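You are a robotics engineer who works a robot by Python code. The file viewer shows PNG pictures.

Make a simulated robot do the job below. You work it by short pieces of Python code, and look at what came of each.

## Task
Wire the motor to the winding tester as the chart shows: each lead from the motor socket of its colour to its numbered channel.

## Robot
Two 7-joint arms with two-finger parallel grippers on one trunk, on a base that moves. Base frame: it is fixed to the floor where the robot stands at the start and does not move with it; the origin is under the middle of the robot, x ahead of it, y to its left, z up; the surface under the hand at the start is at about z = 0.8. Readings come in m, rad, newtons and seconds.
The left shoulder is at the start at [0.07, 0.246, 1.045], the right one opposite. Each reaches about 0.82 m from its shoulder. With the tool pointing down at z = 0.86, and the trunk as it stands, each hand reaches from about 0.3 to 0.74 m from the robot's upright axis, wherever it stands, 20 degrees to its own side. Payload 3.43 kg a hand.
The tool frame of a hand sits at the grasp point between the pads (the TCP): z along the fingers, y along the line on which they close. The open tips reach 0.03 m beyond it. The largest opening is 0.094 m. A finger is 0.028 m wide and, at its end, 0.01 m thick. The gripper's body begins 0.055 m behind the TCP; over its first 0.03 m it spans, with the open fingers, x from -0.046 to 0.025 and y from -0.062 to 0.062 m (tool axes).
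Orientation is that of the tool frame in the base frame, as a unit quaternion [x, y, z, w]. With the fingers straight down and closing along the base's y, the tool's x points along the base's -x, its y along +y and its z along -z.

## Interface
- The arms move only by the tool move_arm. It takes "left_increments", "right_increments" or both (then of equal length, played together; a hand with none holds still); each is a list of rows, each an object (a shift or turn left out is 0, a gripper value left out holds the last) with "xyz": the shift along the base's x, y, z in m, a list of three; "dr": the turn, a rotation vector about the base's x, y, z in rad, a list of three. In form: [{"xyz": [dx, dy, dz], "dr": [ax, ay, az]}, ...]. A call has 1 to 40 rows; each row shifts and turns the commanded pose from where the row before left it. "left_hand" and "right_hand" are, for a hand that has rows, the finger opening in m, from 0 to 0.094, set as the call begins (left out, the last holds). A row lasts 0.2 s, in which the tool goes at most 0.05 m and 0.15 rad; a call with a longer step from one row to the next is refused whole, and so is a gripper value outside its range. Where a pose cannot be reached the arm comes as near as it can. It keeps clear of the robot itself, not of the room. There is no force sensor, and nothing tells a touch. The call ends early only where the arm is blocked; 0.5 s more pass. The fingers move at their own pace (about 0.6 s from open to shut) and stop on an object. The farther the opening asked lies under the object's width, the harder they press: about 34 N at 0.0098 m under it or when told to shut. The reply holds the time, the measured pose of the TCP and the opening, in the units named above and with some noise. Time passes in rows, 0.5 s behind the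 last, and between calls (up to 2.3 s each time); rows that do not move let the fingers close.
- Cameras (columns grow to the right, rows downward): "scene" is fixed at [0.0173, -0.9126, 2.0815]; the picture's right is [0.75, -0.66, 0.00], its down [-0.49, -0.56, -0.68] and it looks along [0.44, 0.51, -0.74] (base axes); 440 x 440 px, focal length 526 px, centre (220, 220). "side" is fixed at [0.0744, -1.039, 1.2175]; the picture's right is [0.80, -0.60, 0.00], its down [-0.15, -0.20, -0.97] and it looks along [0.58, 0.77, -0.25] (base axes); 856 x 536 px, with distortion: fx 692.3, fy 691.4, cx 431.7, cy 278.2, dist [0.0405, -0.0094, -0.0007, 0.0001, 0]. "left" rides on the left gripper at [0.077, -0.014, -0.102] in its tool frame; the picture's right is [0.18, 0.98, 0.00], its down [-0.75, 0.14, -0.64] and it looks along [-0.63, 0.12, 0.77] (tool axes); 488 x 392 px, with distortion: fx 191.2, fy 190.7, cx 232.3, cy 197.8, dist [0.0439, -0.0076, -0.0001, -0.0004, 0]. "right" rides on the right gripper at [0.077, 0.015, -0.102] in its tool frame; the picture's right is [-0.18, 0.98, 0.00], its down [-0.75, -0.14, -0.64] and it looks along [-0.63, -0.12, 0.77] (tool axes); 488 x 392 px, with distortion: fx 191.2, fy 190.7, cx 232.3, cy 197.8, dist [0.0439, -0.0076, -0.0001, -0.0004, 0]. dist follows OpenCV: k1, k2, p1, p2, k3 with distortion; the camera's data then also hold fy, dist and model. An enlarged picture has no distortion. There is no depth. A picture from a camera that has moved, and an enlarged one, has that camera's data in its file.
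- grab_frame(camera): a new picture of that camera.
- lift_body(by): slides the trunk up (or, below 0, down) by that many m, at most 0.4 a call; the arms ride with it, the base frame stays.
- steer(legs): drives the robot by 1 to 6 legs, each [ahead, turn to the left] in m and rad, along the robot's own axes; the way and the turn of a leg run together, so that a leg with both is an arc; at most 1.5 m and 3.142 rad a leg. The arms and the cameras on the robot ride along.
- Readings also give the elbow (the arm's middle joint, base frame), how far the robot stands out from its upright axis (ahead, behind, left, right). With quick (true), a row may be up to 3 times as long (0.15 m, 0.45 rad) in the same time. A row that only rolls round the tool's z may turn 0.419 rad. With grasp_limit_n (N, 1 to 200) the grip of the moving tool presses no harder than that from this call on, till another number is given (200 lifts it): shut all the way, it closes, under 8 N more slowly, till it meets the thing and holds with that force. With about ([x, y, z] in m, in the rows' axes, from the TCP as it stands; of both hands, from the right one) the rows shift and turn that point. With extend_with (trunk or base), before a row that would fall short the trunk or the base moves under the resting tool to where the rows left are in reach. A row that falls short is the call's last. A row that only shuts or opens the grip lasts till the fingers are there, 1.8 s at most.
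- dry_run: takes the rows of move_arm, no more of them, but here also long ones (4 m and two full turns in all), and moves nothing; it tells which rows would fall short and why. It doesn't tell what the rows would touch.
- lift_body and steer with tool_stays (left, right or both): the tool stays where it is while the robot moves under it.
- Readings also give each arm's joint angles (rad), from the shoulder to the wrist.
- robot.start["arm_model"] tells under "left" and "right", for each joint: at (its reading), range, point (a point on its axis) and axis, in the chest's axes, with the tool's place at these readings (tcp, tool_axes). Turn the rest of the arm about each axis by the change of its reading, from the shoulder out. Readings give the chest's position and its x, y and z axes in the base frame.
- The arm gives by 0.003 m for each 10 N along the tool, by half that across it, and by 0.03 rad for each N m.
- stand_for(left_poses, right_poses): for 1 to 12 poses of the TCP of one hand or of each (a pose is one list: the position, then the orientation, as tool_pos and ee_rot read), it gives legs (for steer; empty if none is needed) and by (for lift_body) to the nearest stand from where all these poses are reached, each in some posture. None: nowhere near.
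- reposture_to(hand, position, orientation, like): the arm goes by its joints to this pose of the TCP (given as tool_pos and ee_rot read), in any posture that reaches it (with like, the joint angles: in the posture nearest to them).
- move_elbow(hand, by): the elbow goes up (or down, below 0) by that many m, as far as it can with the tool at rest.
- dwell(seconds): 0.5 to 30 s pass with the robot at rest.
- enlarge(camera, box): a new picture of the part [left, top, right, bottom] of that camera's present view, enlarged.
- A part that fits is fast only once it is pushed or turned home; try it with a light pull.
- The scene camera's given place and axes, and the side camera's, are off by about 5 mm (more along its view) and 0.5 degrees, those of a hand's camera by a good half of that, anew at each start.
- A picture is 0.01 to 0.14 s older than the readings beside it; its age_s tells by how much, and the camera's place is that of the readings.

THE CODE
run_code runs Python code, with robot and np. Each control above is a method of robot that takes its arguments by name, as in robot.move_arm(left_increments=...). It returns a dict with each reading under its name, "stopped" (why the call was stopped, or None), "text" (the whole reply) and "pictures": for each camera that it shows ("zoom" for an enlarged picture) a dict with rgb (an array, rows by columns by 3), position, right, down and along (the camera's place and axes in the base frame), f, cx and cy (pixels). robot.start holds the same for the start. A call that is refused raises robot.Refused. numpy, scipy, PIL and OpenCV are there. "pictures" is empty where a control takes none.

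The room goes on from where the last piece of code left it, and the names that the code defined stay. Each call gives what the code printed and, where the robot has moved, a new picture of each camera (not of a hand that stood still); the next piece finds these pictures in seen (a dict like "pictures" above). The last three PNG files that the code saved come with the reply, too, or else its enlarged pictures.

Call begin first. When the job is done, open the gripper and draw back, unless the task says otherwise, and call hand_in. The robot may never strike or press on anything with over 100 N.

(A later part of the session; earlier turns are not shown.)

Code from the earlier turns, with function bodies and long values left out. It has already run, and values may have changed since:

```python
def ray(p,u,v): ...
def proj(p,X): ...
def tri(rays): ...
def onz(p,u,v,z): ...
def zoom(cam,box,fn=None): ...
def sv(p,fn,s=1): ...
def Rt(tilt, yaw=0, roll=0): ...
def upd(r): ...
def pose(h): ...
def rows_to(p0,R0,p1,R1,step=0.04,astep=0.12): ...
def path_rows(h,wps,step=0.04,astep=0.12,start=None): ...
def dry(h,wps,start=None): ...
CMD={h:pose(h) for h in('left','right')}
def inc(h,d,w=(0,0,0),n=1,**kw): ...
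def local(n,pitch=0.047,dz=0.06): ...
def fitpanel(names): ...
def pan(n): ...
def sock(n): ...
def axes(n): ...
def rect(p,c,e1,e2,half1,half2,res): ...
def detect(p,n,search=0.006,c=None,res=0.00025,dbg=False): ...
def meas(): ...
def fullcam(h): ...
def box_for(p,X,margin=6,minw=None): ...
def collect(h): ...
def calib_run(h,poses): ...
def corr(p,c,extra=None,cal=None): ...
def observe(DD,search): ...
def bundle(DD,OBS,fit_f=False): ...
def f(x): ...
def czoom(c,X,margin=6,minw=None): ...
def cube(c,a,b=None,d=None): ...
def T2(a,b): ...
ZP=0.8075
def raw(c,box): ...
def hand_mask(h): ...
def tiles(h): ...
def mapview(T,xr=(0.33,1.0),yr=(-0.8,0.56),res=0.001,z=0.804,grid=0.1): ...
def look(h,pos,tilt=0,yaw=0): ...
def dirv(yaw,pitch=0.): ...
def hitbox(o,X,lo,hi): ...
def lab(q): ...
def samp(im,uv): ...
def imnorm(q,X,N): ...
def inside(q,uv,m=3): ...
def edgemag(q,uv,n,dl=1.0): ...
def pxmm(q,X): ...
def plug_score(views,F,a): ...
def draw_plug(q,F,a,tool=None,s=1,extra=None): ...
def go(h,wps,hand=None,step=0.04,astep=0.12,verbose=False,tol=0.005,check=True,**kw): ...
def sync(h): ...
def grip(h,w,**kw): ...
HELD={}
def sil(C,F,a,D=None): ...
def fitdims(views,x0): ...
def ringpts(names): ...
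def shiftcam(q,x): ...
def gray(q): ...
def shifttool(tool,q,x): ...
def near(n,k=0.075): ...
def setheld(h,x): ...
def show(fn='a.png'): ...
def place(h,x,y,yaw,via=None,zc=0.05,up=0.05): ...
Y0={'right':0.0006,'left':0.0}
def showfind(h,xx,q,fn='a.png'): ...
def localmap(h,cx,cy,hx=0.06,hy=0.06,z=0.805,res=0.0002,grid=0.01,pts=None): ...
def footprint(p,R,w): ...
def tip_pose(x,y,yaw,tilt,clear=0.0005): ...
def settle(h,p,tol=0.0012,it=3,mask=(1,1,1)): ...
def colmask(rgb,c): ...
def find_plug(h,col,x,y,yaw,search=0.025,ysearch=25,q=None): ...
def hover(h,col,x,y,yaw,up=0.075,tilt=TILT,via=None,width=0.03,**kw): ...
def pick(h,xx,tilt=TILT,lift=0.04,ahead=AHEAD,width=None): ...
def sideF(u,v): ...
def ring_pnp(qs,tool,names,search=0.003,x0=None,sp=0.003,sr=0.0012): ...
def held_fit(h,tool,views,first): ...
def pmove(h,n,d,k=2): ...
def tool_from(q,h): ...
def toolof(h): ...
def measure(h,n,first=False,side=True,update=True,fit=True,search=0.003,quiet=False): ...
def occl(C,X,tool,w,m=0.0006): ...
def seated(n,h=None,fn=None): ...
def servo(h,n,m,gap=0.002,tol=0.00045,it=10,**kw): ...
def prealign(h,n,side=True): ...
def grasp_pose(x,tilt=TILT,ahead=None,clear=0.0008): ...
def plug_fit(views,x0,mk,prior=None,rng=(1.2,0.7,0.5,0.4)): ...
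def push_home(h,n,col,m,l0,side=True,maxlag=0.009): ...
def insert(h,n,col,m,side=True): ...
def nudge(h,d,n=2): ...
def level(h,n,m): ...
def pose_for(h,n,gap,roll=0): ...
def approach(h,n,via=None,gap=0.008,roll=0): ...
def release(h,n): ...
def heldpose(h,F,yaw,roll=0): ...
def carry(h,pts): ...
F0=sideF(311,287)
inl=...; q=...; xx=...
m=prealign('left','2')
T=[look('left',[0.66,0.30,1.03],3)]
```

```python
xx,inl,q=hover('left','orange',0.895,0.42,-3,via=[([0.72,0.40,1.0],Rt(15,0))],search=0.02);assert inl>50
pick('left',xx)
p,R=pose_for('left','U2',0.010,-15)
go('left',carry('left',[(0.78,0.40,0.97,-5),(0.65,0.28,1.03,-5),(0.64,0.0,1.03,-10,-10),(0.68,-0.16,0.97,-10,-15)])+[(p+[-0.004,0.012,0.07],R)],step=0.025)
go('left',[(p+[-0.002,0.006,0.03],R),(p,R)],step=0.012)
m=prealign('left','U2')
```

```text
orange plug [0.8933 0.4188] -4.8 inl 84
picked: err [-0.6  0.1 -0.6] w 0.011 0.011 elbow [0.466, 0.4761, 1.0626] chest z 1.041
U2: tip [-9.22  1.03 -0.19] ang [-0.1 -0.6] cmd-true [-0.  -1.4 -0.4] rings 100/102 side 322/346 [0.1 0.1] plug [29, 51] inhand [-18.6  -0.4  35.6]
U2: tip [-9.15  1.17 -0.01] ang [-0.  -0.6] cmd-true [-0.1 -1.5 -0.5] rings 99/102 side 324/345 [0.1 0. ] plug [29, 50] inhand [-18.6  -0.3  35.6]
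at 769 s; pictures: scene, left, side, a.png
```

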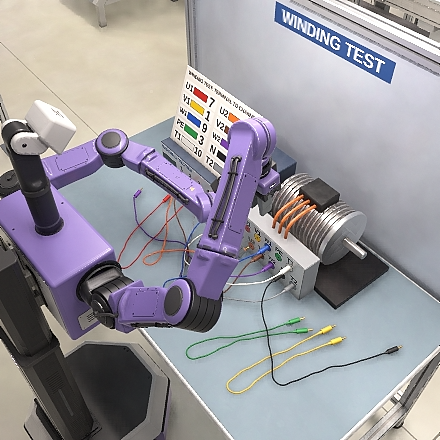

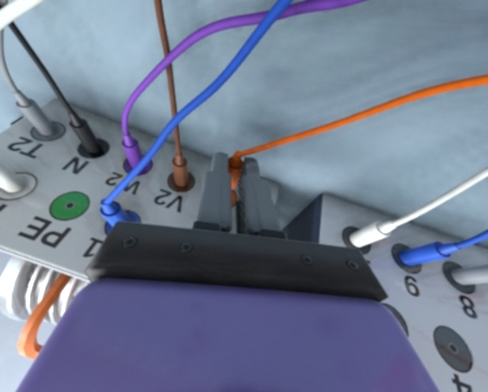

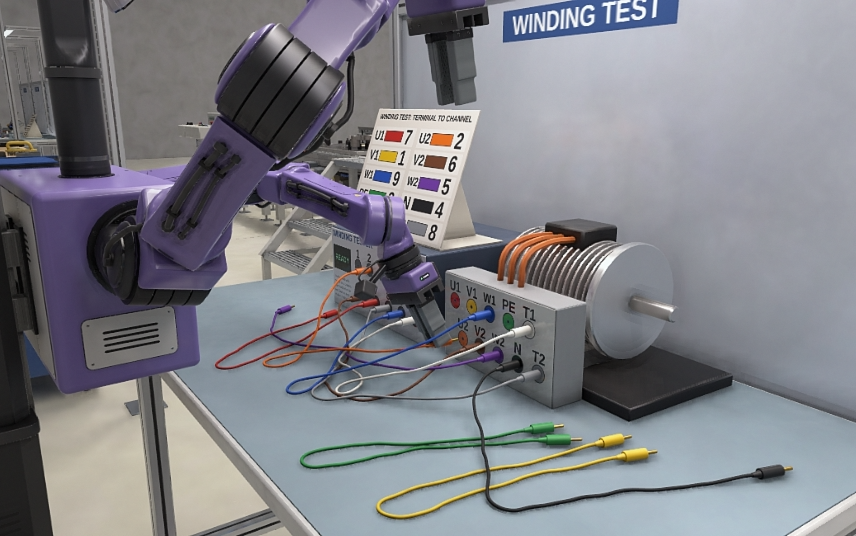

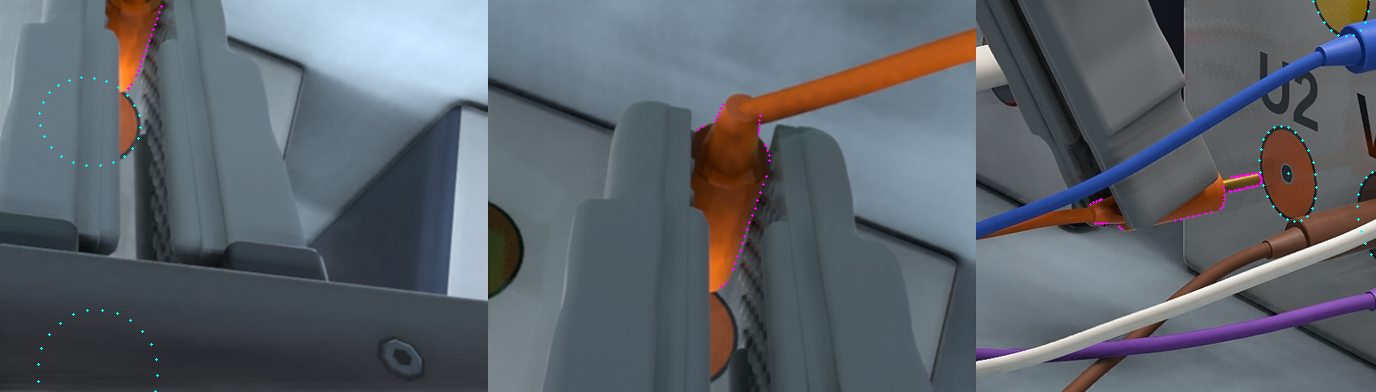

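```python
Y0['left']=-0.0002
insert('left','U2','orange',m)
F0=sideF(337,312);print(F0)
xx,inl,q=hover('left','red',0.725,0.152,14,via=[([0.69,-0.15,1.0],Rt(20,0,-10)),([0.68,0.15,1.0],Rt(20,0))],search=0.02);assert inl>50
sv(localmap('left',0.69,0.15,0.07,0.08,ZP,0.0004,pts=footprint(*grasp_pose(xx),0.024)),'c.png')
```

```text
try 0 from [-1.84  0.03 -0.36] to [ 2.65  0.08 -0.15] lag [-0.5 -1.7 -1. ] 106 [29, 39]
 depth,lag [(4.5, 1.4), (8.6, 1.4), (10.3, 3.5), (11.3, 4.4), (11.9, 5.6), (15.2, 4.6), (15.9, 5.3), (15.9, 6.0)] lat [ 0.34 -0.05] inhand [-18.7  -0.3  35.3]
 pull: depth 15.95 lag [-0.8 -0.5  0.1]
U2 face offset mm [0.16 0.07 0.26] ang [-0.4 -0.1] [46, 44]
[0.7303 0.1549 0.8075]
red plug [0.7282 0.1552] 15.3 inl 90
at 798 s; pictures: scene, left, side, b.png, c.png
```

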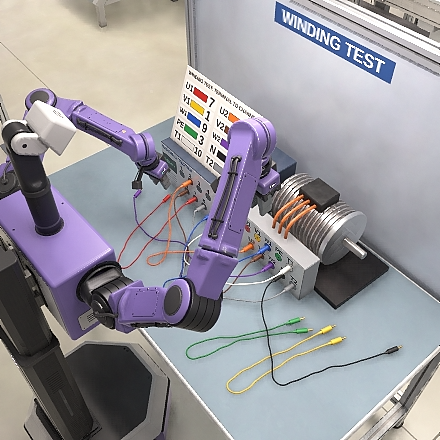

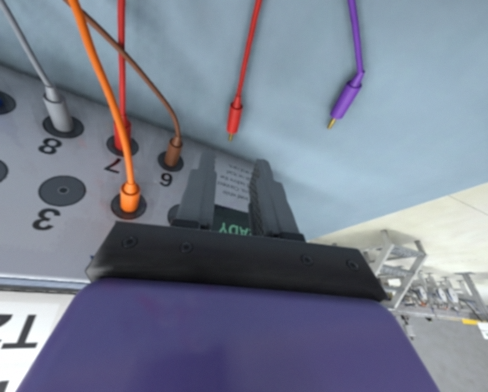

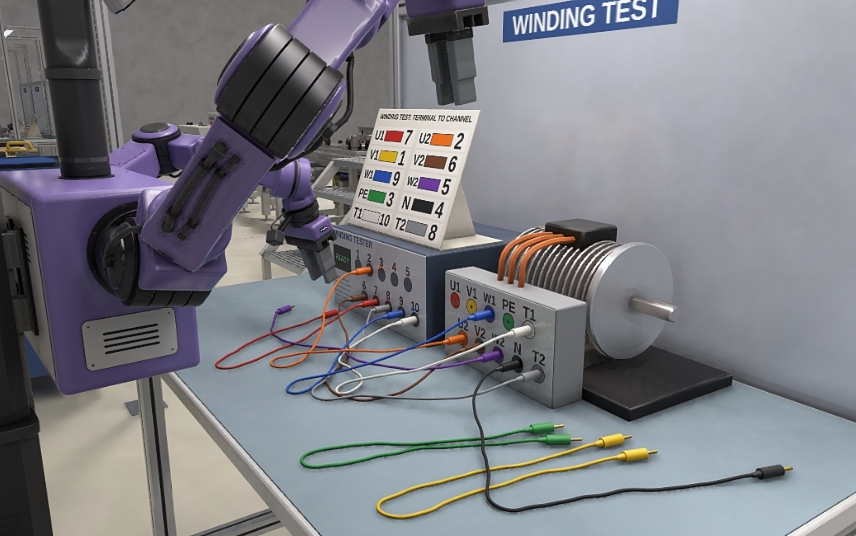

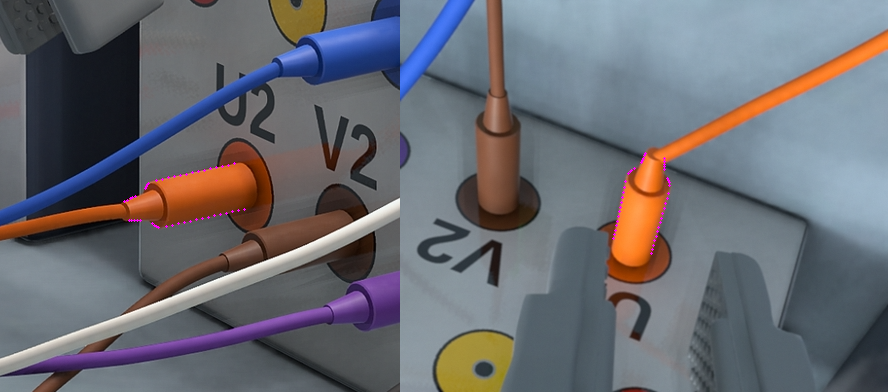

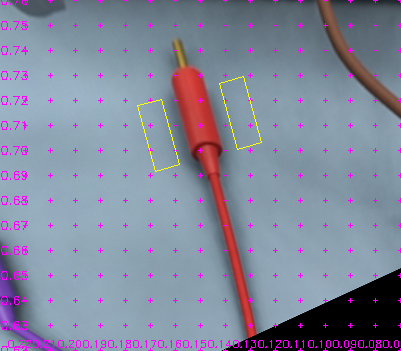

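```python
x2=xx+np.r_[-np.sin(xx[2])*0.004,np.cos(xx[2])*0.004,0]
pick('left',x2,width=0.029)
approach('left','U1',roll=-12,via=carry('left',[(0.70,0.17,0.90,10),(0.66,0.13,0.98,0),(0.65,0.0,1.0,-10,-10),(0.68,-0.17,0.97,-10,-12)]))
m=prealign('left','U1')
assert m['inl'][1]>22 and m['inl'][0]>8
insert('left','U1','red',m)
```

```text
picked: err [ 0.5  0.8 -1.3] w 0.0114 0.0114 elbow [0.5005, 0.4359, 1.112] chest z 1.0432
U1: tip [-7.93  2.88  0.28] ang [0.7 2. ] cmd-true [-0.2 -2.8  0.1] rings 221/224 side 254/278 [0.1 0.1] plug [32, 52] inhand [-17.2  -0.3  34.5]
U1: tip [-7.75  2.24  0.77] ang [0.2 0. ] cmd-true [-0.3 -2.  -0.4] rings 218/223 side 251/277 [0. 0.] plug [31, 53] inhand [-17.2  -0.3  34.6]
 try 0 from [-1.71  0.23  0.11] to [ 2.75 -0.01 -0.11] lag [-1.3 -2.3 -0.7] 219 [31, 41]
 depth,lag [(5.0, 0.5), (9.3, 0.3), (10.6, 2.6), (11.5, 3.5), (14.3, 2.5), (15.3, 3.2), (15.6, 4.3)] lat [ 0.21 -0.08] inhand [-16.3  -0.2  35.5]
 pull: depth 15.59 lag [-1.  -1.  -0.1]
U1 face offset mm [-0.14  0.07  0.09] ang [-0.4 -0.4] [46, 42]
at 830 s; pictures: scene, left, side, a.png, b.png
```

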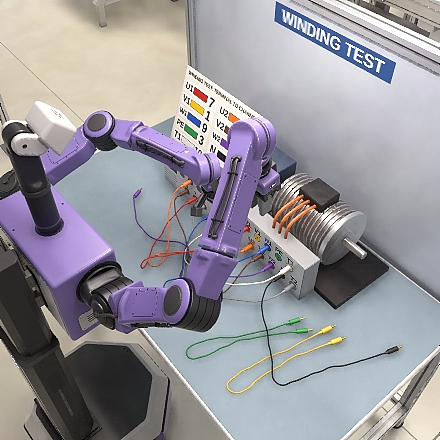

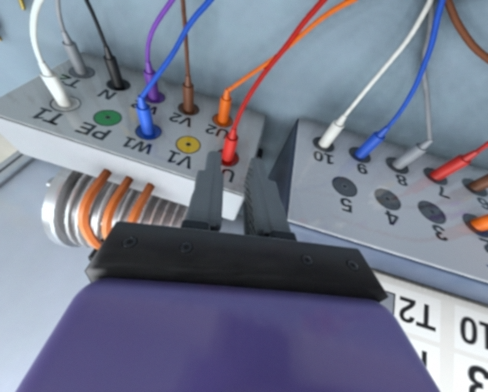

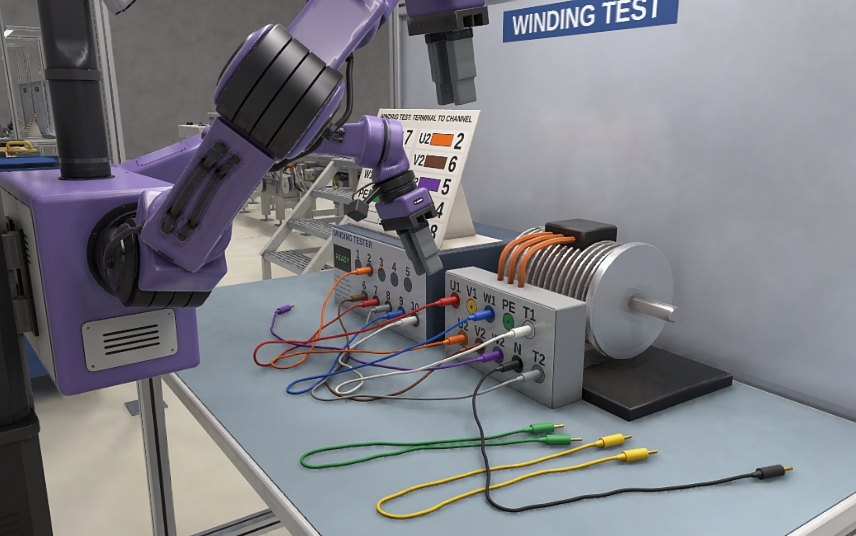

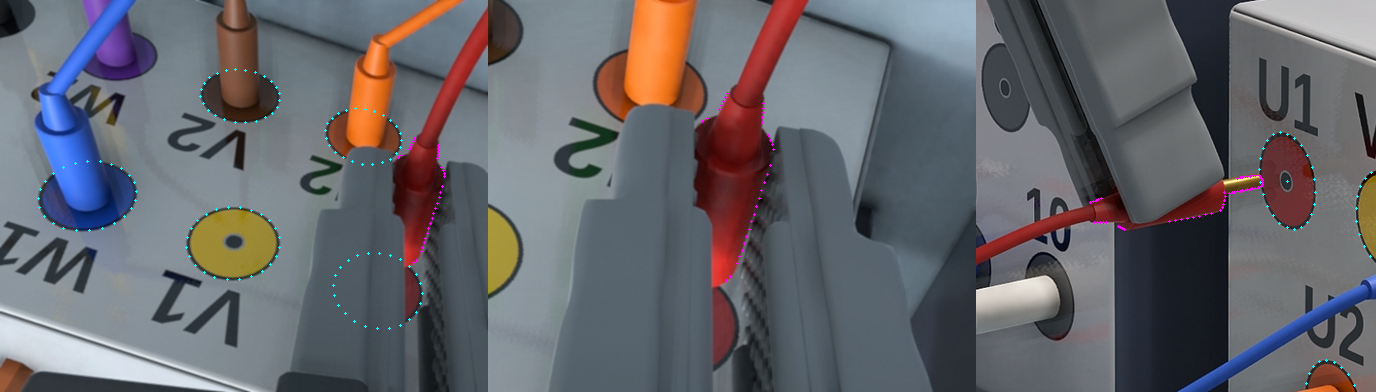

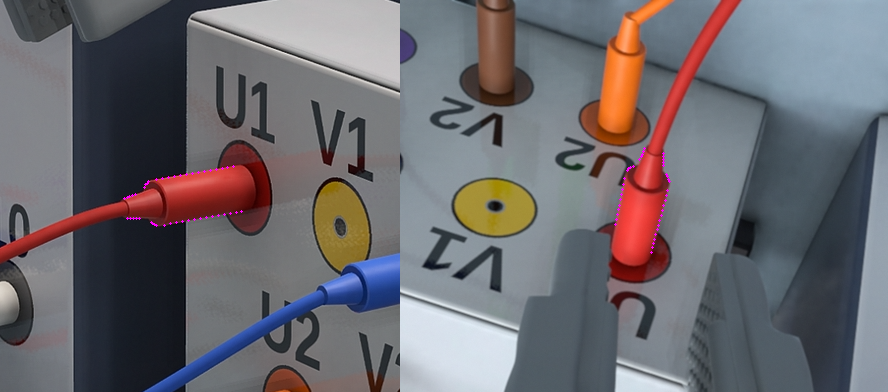

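```python
F0=sideF(290,308);print(F0)
xx,inl,q=hover('left','purple',0.668,0.238,22,via=[([0.69,-0.12,1.02],Rt(20,0,-10)),([0.66,0.2,1.02],Rt(20,10))],search=0.02);assert inl>50
pick('left',xx)
go('left',carry('left',[(0.66,0.20,0.90,15),(0.66,0.12,0.95,0),(0.67,0.02,0.96,-20)]),step=0.02)
sv(zoom('side',[200,240,560,450]),'a.png')
```

```text
[0.6666 0.2393 0.8075]
purple plug [0.6657 0.2426] 22.3 inl 83
picked: err [-0.6 -0.7 -1.7] w 0.0115 0.0115 elbow [0.4202, 0.4988, 1.1028] chest z 1.0399
at 844 s; pictures: scene, left, side, a.png
```

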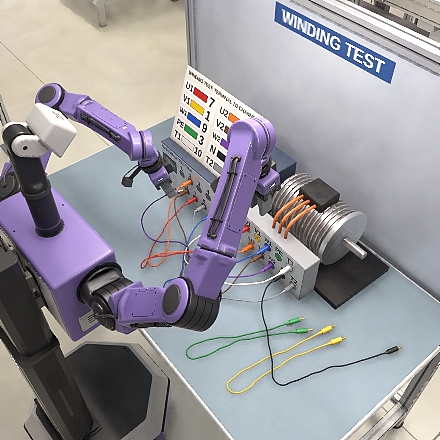

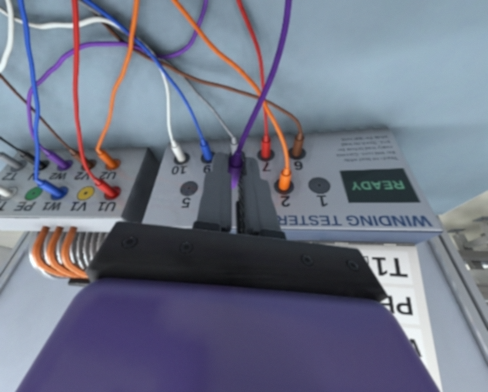

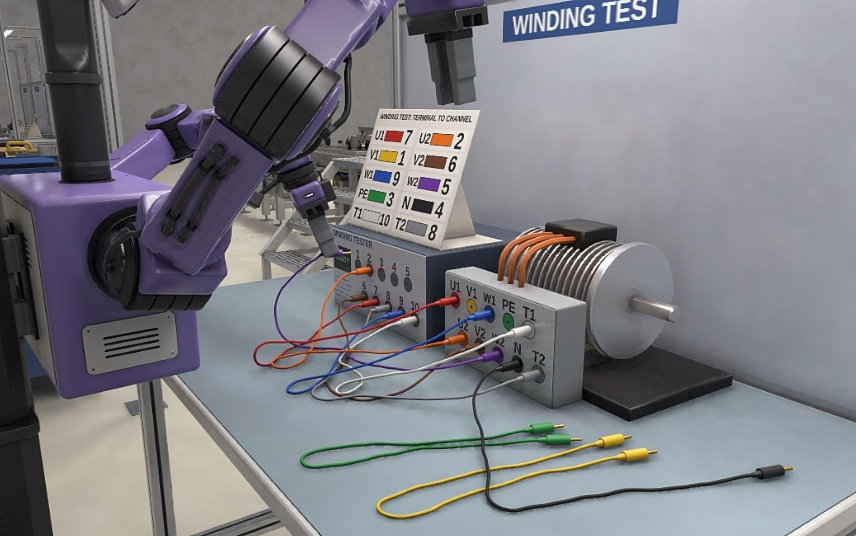

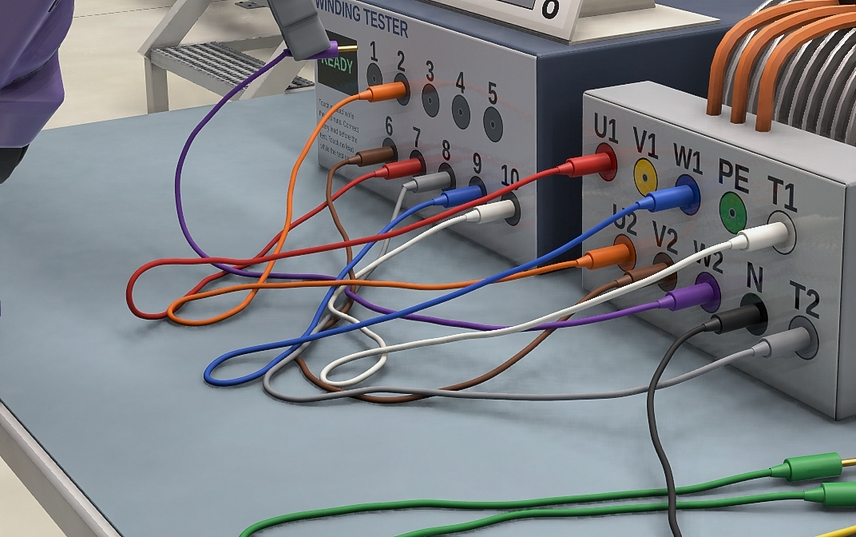

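```python
approach('left','5',via=carry('left',[(0.69,-0.05,0.94,-12)]))
m=prealign('left','5')
assert m['inl'][1]>22 and m['inl'][0]>8
insert('left','5','purple',m)
go('left',[([0.67,0.1,1.04],Rt(15,0)),([0.62,0.40,1.08],Rt(15,0))])
```

```text
5: tip [-7.24  3.21 -0.13] ang [ 1.  -0.4] cmd-true [-0.6 -2.6 -1.1] rings 225/240 side 190/210 [ 0. -0.] plug [29, 45] inhand [-17.8  -0.1  35.6]
5: tip [-7.09  2.4  -0.35] ang [-0.3 -0.4] cmd-true [-0.9 -1.9 -1.3] rings 214/231 side 202/214 [ 0. -0.] plug [31, 45] inhand [-17.9  -0.1  35.7]
 try 0 from [-2.41 -0.14  0.19] to [ 2.48 -0.08 -0.2 ] lag [-1.  -1.9 -1.1] 232 [30, 34]
 depth,lag [(4.8, 0.6), (9.1, 0.4), (10.5, 2.9), (11.0, 4.4), (14.0, 3.5), (15.9, 3.7), (16.0, 5.0)] lat [ 0.15 -0.07] inhand [-18.3  -0.1  35.7]
 pull: depth 16.0 lag [-0.9 -0.8 -0.1]
5 face offset mm [0.22 0.11 0.07] ang [-0.5 -0. ] [46, 46]
at 872 s; pictures: scene, left, side, a.png, b.png
```

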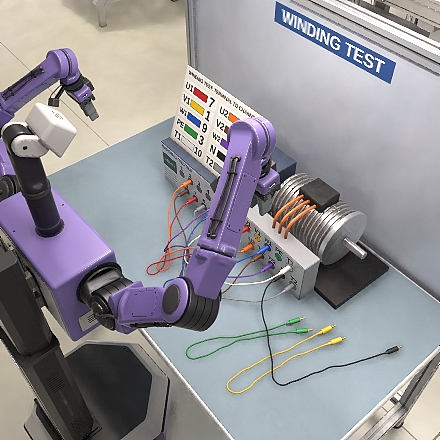

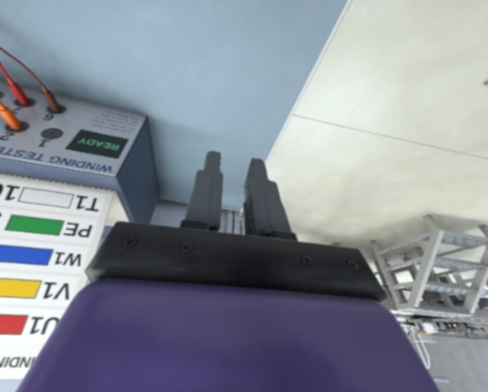

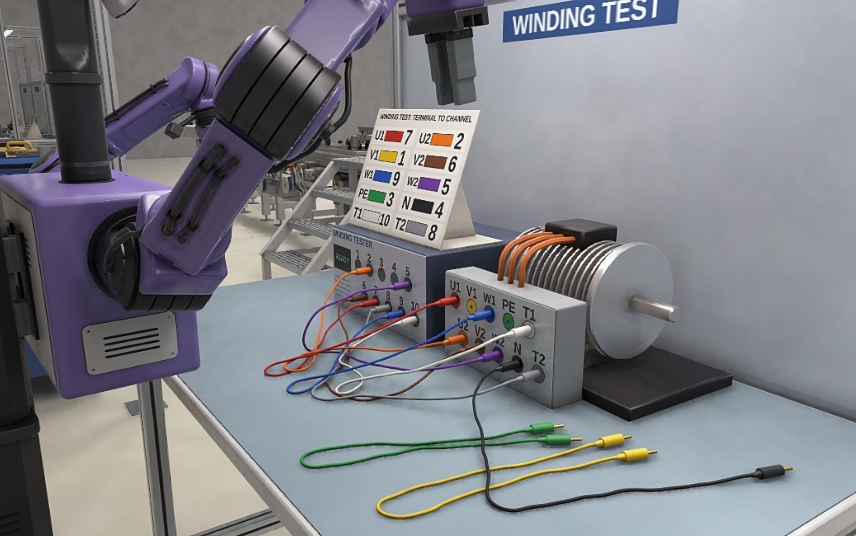

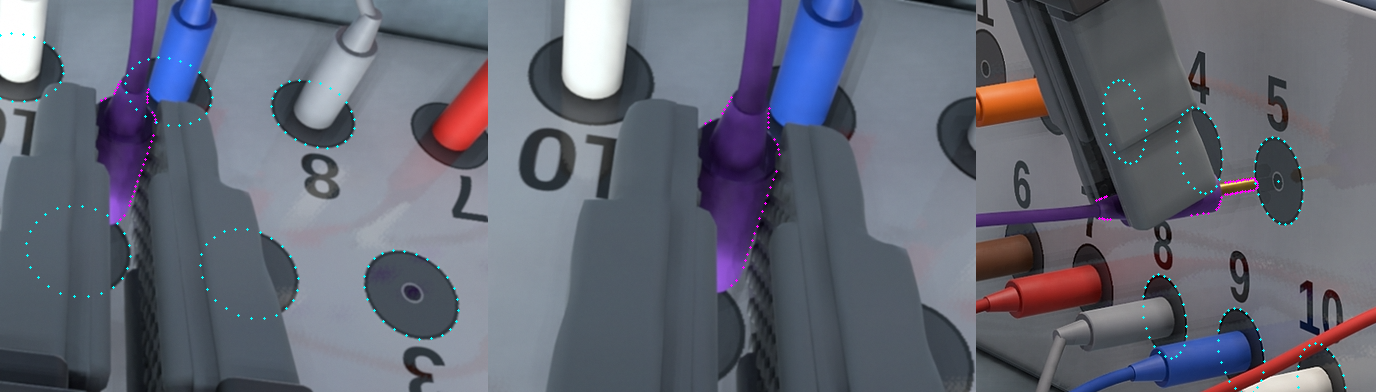

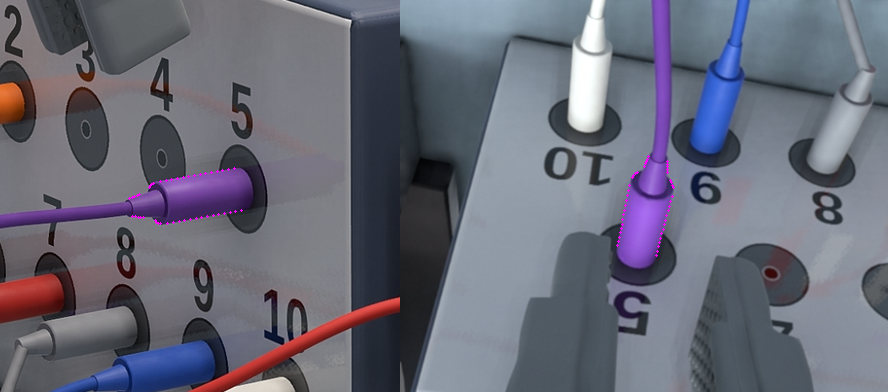

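```python
sync('right');F0=sideF(783,469);print(F0)
go('right',[([0.66,-0.5,1.05],Rt(20,-10))])
for t in(22,25,28):
    p,R=grasp_pose([F0[0],F0[1],np.radians(-20)],t);tx=dry('right',[(p+[0,0,0.07],R),(p,R)])['text'];print(t,tx[:120])
    if 'every' in tx: break
TB=t+1
xx,inl,q=hover('right','black',F0[0],F0[1],-20,tilt=TB,via=[([0.72,-0.64,0.98],Rt(24,-18))],search=0.02);showfind('right',xx,q,'c.png')
p,R=grasp_pose(xx,TB);print(dry('right',[(p,R)])['text'])
```

```text
[ 0.8362 -0.704   0.8075]
22 every row is in reach
black plug [ 0.8319 -0.7061] -19.6 inl 85
every row is in reach
at 878 s; pictures: scene, right, side, c.png
```

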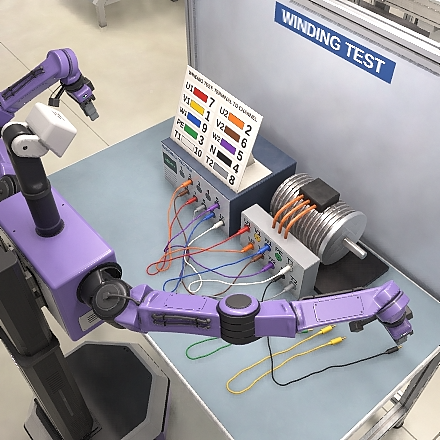

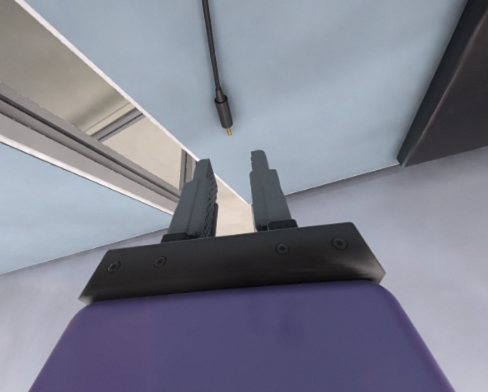

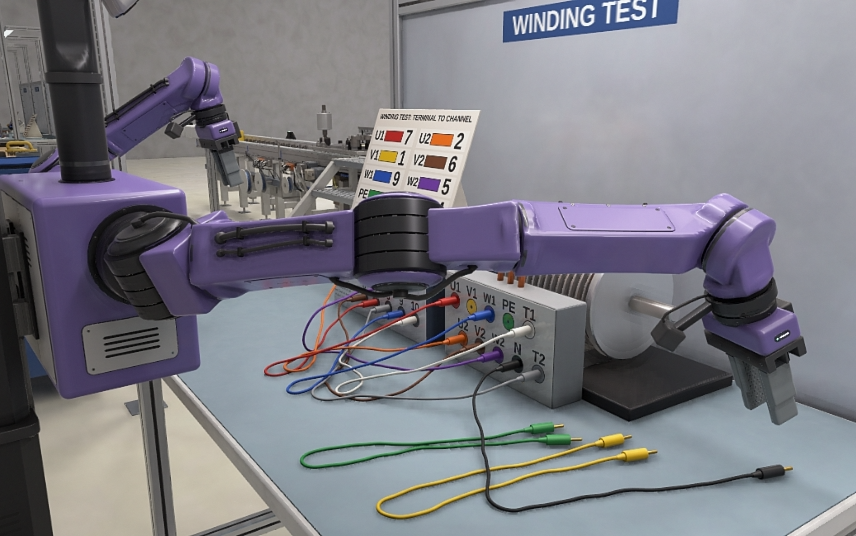

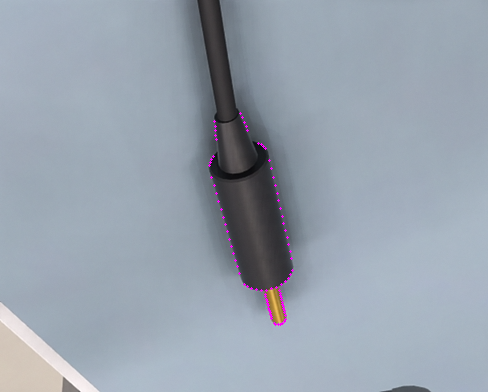

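```python
pick('right',xx,tilt=TB)
go('right',carry('right',[(0.76,-0.66,0.92,-18),(0.66,-0.55,1.02,-10),(0.61,-0.38,1.06,0),(0.61,-0.2,1.03,10),(0.64,-0.05,0.98,15)]),step=0.025)
sv(zoom('side',[220,240,660,520]),'a.png')
```

```text
picked: err [-0.4 -0.2 -1.7] w 0.0114 0.0114 elbow [0.4567, -0.4818, 1.0672] chest z 1.0362
at 891 s; pictures: scene, right, side, a.png
```

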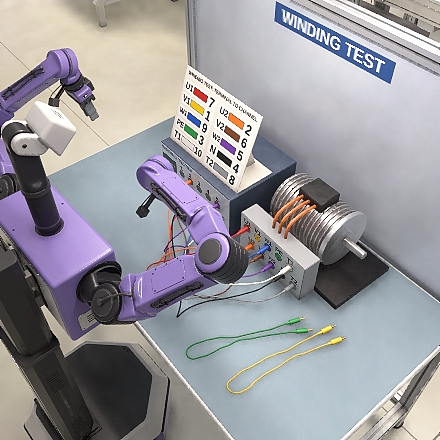

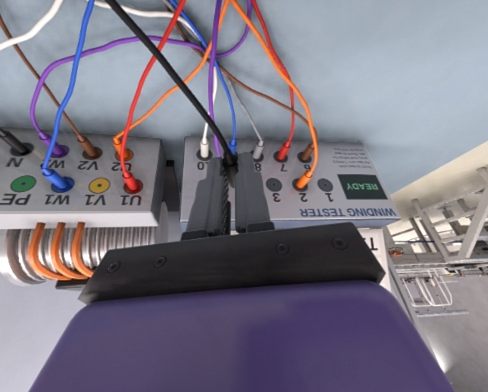

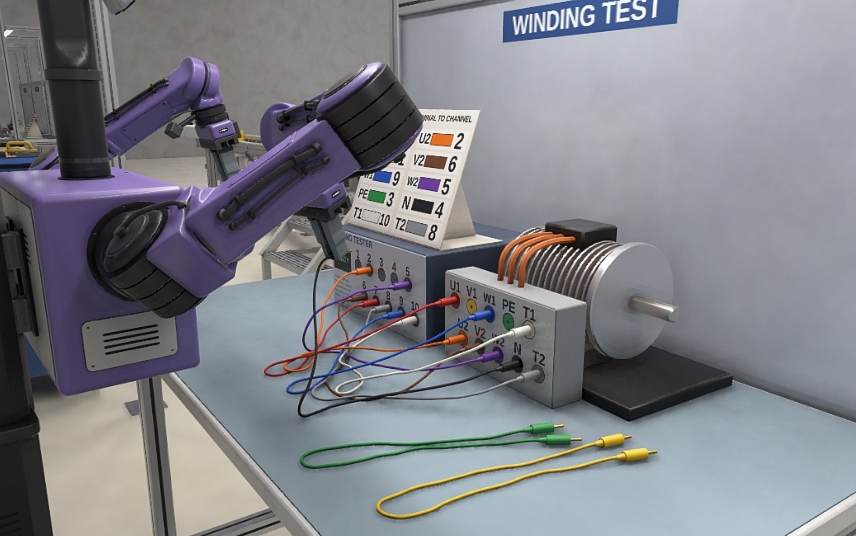

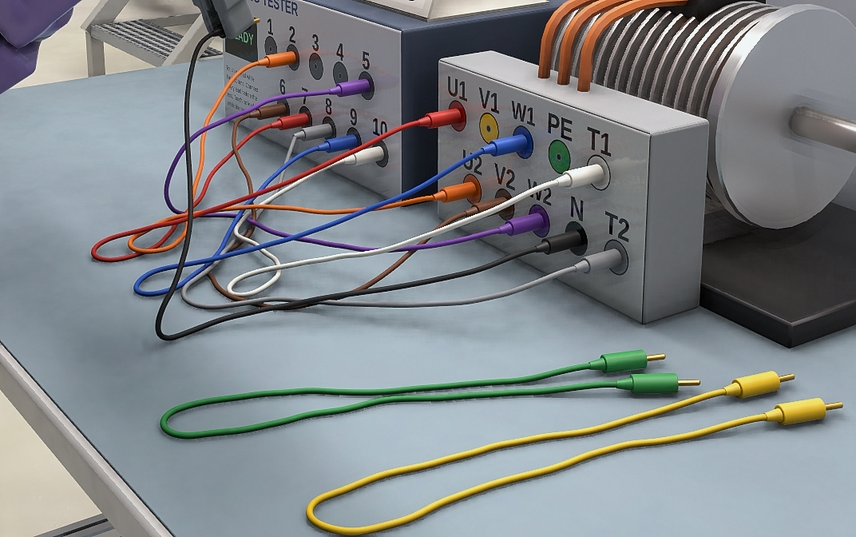

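```python
approach('right','4',via=carry('right',[(0.70,-0.015,0.95,5)]))
m=prealign('right','4')
assert m['inl'][1]>22 and m['inl'][0]>8
insert('right','4','black',m)
```

```text
4: tip [-9.24  2.46  0.11] ang [0.  2.2] cmd-true [ 0.9 -2.4  1.5] rings 287/304 side 279/298 [ 0. -0.] plug [17, 44] inhand [-16.4   0.   34.2]
4: tip [-8.53  1.89 -0.26] ang [0.  0.2] cmd-true [ 0.3 -1.9  2. ] rings 282/299 side 264/284 [0. 0.] plug [15, 40] inhand [-16.5   0.   34.2]
 try 0 from [-2.02 -0.41 -0.06] to [ 2.44 -0.26 -0.29] lag [ 1.2 -1.8  2.3] 317 [18, 26]
 depth,lag [(5.2, 2.3), (8.6, 2.8), (10.4, 5.0), (11.2, 6.0), (15.1, 4.2), (15.9, 5.2), (16.0, 6.7)] lat [-0.03 -0.92] inhand [-16.3  -0.   35. ]
 pull: depth 15.93 lag [-0.7 -0.7  1.2]
4 face offset mm [ 0.09 -0.11 -0.31] ang [-0.2  0.7] [40, 43]
at 915 s; pictures: scene, right, side, a.png, b.png
```

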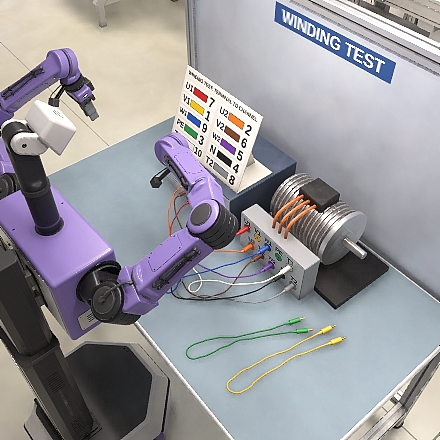

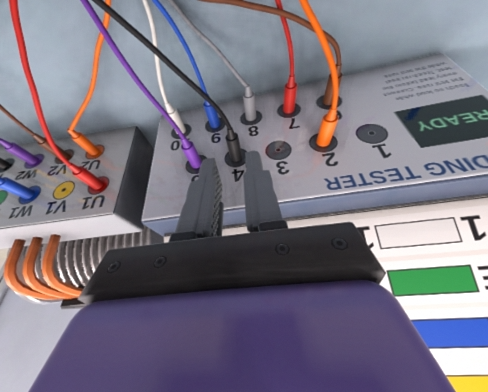

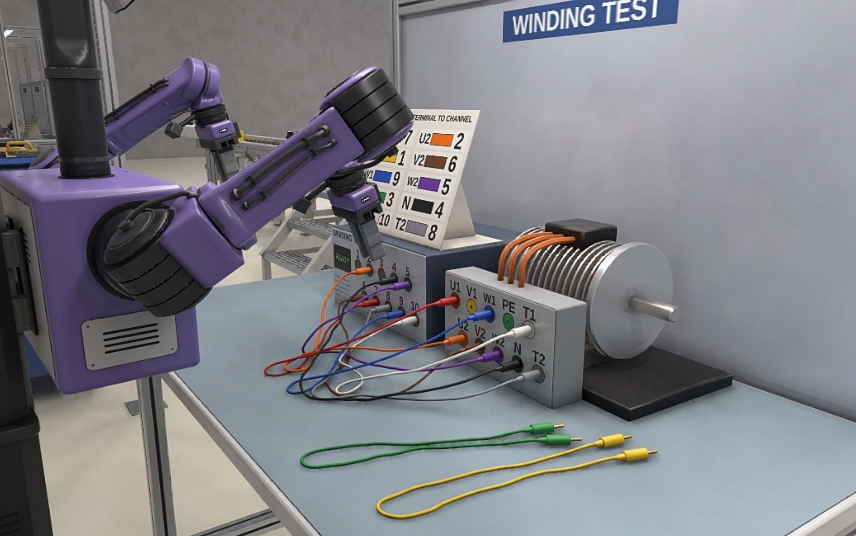

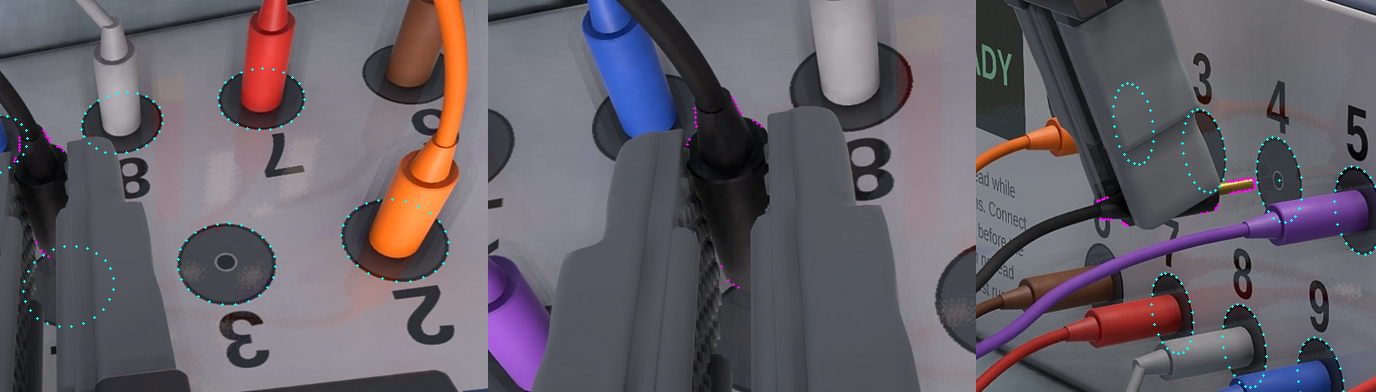

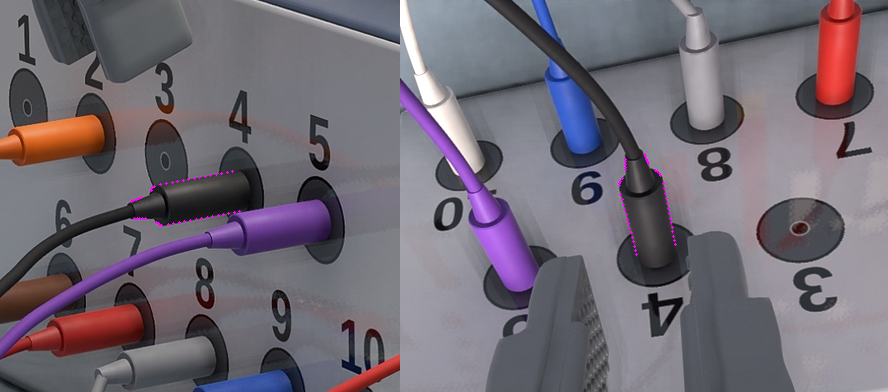

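```python
F0=sideF(555,427);F1=sideF(571,440);print(F0,F1)
xx,inl,q=hover('right','green',F0[0],F0[1],-24,via=[([0.66,-0.1,1.02],Rt(20,0)),([0.65,-0.44,1.0],Rt(20,-20))],search=0.012);assert inl>50
sv(localmap('right',F0[0]-0.02,F0[1],0.05,0.06,ZP,0.0004,pts=footprint(*grasp_pose(xx),0.024)),'c.png')
assert np.linalg.norm(xx[:2]-F0[:2])<0.012
pick('right',xx,width=0.024)
approach('right','PE',via=carry('right',[(0.68,-0.46,0.94,-15),(0.67,-0.34,0.97,0),(0.70,-0.325,0.95,-3)]))
m=prealign('right','PE')
assert m['inl'][1]>22 and m['inl'][0]>8
insert('right','PE','green',m)
```

```text
[ 0.7036 -0.4729  0.8075] [ 0.6931 -0.5101  0.8075]
green plug [ 0.7011 -0.4717] -22.1 inl 87
picked: err [-0.6  1.2 -0.6] w 0.0114 0.0114 elbow [0.2956, -0.5375, 1.0155] chest z 1.0453
PE: tip [-7.7   2.15 -1.95] ang [-0.  -0.1] cmd-true [-0.6 -2.2  1.5] rings 279/296 side 285/313 [0.1 0.1] plug [20, 36] inhand [-17.9   0.1  35.1]
PE: tip [-7.89  2.12 -1.84] ang [-0.1 -0.1] cmd-true [-0.6 -2.2  1.5] rings 281/295 side 288/314 [0.1 0.1] plug [19, 33] inhand [-17.8   0.   35. ]
 try 0 from [-2.71  0.11 -0.39] to [ 2.44 -0.31  0.04] lag [ 1.4 -1.4  1.5] 308 [19, 23]
 depth,lag [(5.4, 2.4), (9.3, 2.6), (11.1, 4.6), (11.9, 5.7), (15.6, 4.1), (15.8, 5.4)] lat [-0.04 -0.07] inhand [-18.  -0.  35.]
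 pull: depth 15.81 lag [-0.9 -0.6  1. ]
PE face offset mm [ 0.04  0.13 -0.03] ang [-0.2  0.3] [45, 46]
at 949 s; pictures: scene, right, side, c.png, a.png, b.png
```

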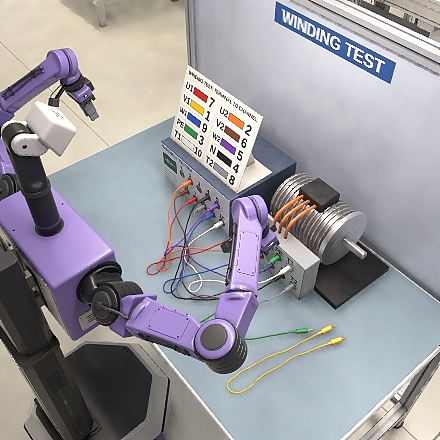

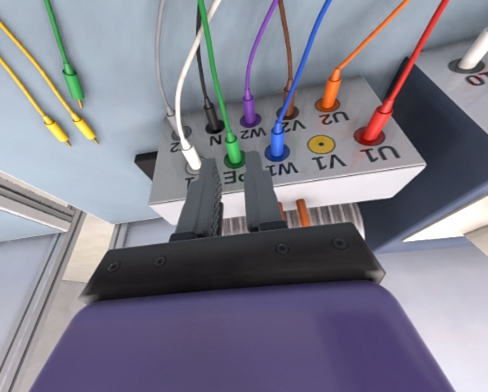

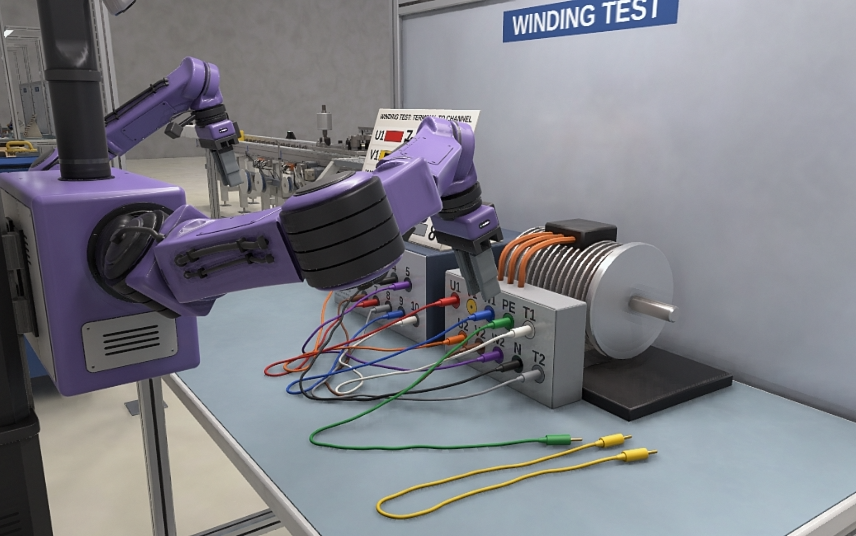

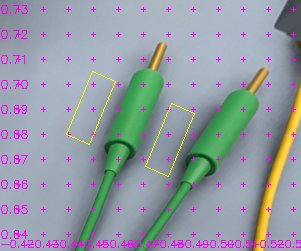

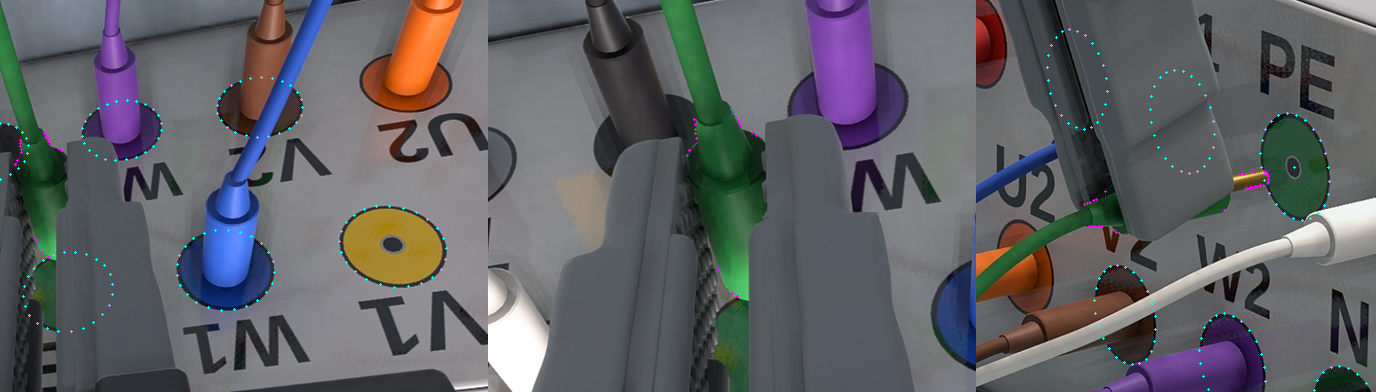

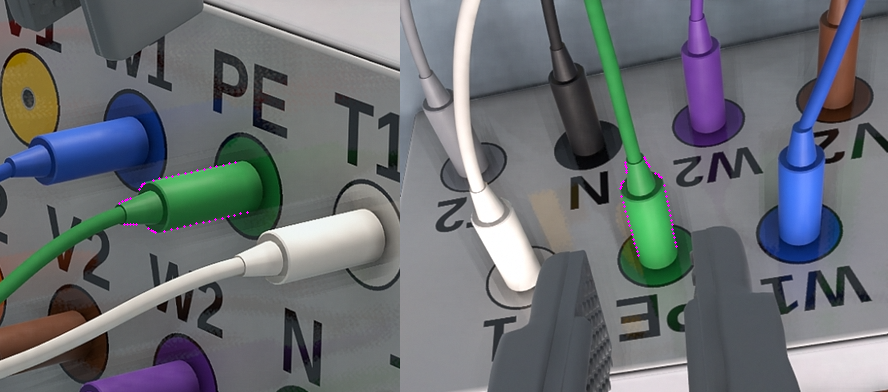

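```python
F0=sideF(571,440)
xx,inl,q=hover('right','green',F0[0],F0[1],-35,via=[([0.67,-0.45,1.0],Rt(20,-20))],search=0.015);assert inl>50
sv(localmap('right',F0[0]-0.01,F0[1],0.05,0.06,ZP,0.0003,pts=footprint(*grasp_pose(xx),0.021)),'c.png')
```

```text
green plug [ 0.692  -0.5095] -34.1 inl 85
at 951 s; pictures: scene, right, side, c.png
```

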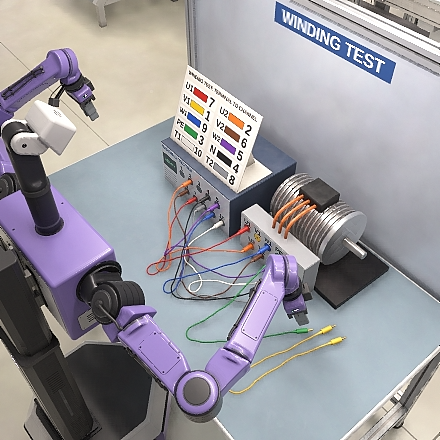

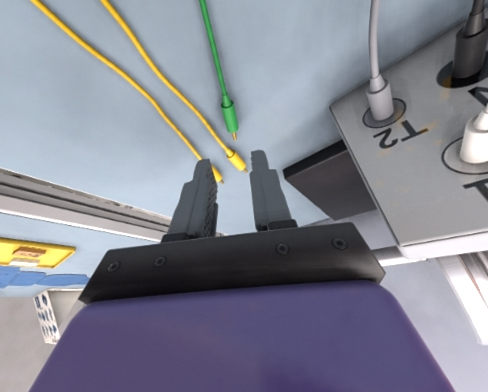

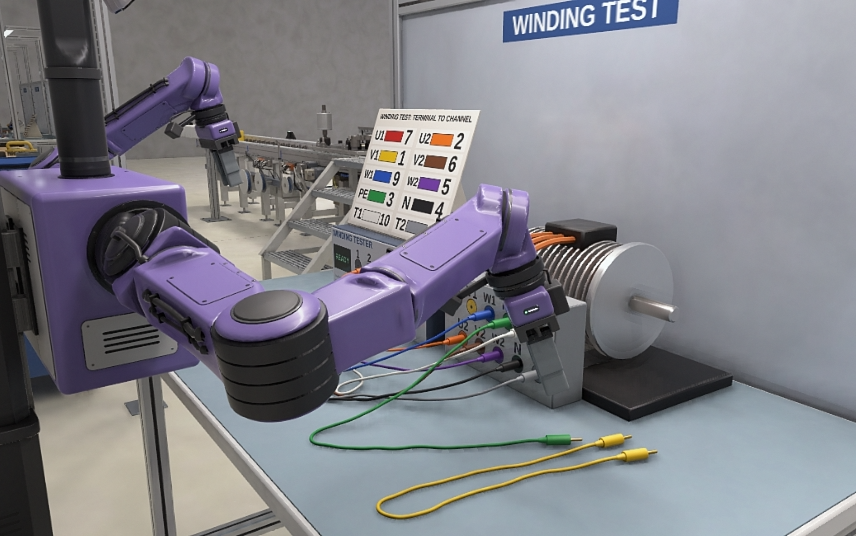

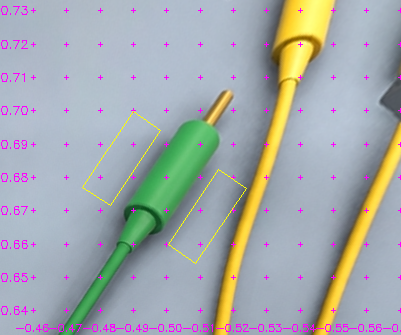

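```python
pick('right',xx,width=0.021)
approach('right','3',via=carry('right',[(0.66,-0.49,0.95,-25),(0.61,-0.38,1.05,-5),(0.61,-0.2,1.04,10),(0.64,0.0,0.99,15),(0.70,0.032,0.955,5)]))
m=prealign('right','3')
assert m['inl'][1]>22 and m['inl'][0]>8
insert('right','3','green',m)
```

```text
picked: err [ 1.3 -0.4 -1.1] w 0.0114 0.0114 elbow [0.2932, -0.5354, 1.0198] chest z 1.0454
3: tip [-8.11  2.03 -3.12] ang [-0.1 -1.1] cmd-true [ 1.2 -2.1  1.8] rings 334/353 side 317/339 [-0.  -0.1] plug [20, 48] inhand [-18.1   0.   35.5]
3: tip [-7.88  2.15 -2.59] ang [-0.1  0.1] cmd-true [ 1.  -2.5  1.5] rings 332/347 side 322/338 [0.1 0. ] plug [19, 49] inhand [-18.1  -0.1  35.5]
 try 0 from [-1.71  0.1  -0.24] to [ 2.21  0.02 -0.35] lag [ 1.6 -1.5  2.1] 352 [19, 34]
 depth,lag [(4.7, 3.0), (8.9, 2.9), (10.5, 5.3), (11.5, 6.1), (14.9, 4.8), (15.9, 5.8), (15.9, 6.8)] lat [-0.06 -0.26] inhand [-18.2  -0.1  35.5]
 pull: depth 15.81 lag [-0.7 -0.2  1.1]
3 face offset mm [-0.   -0.02 -0.05] ang [-0.1  0.8] [46, 46]
at 988 s; pictures: scene, right, side, a.png, b.png
```

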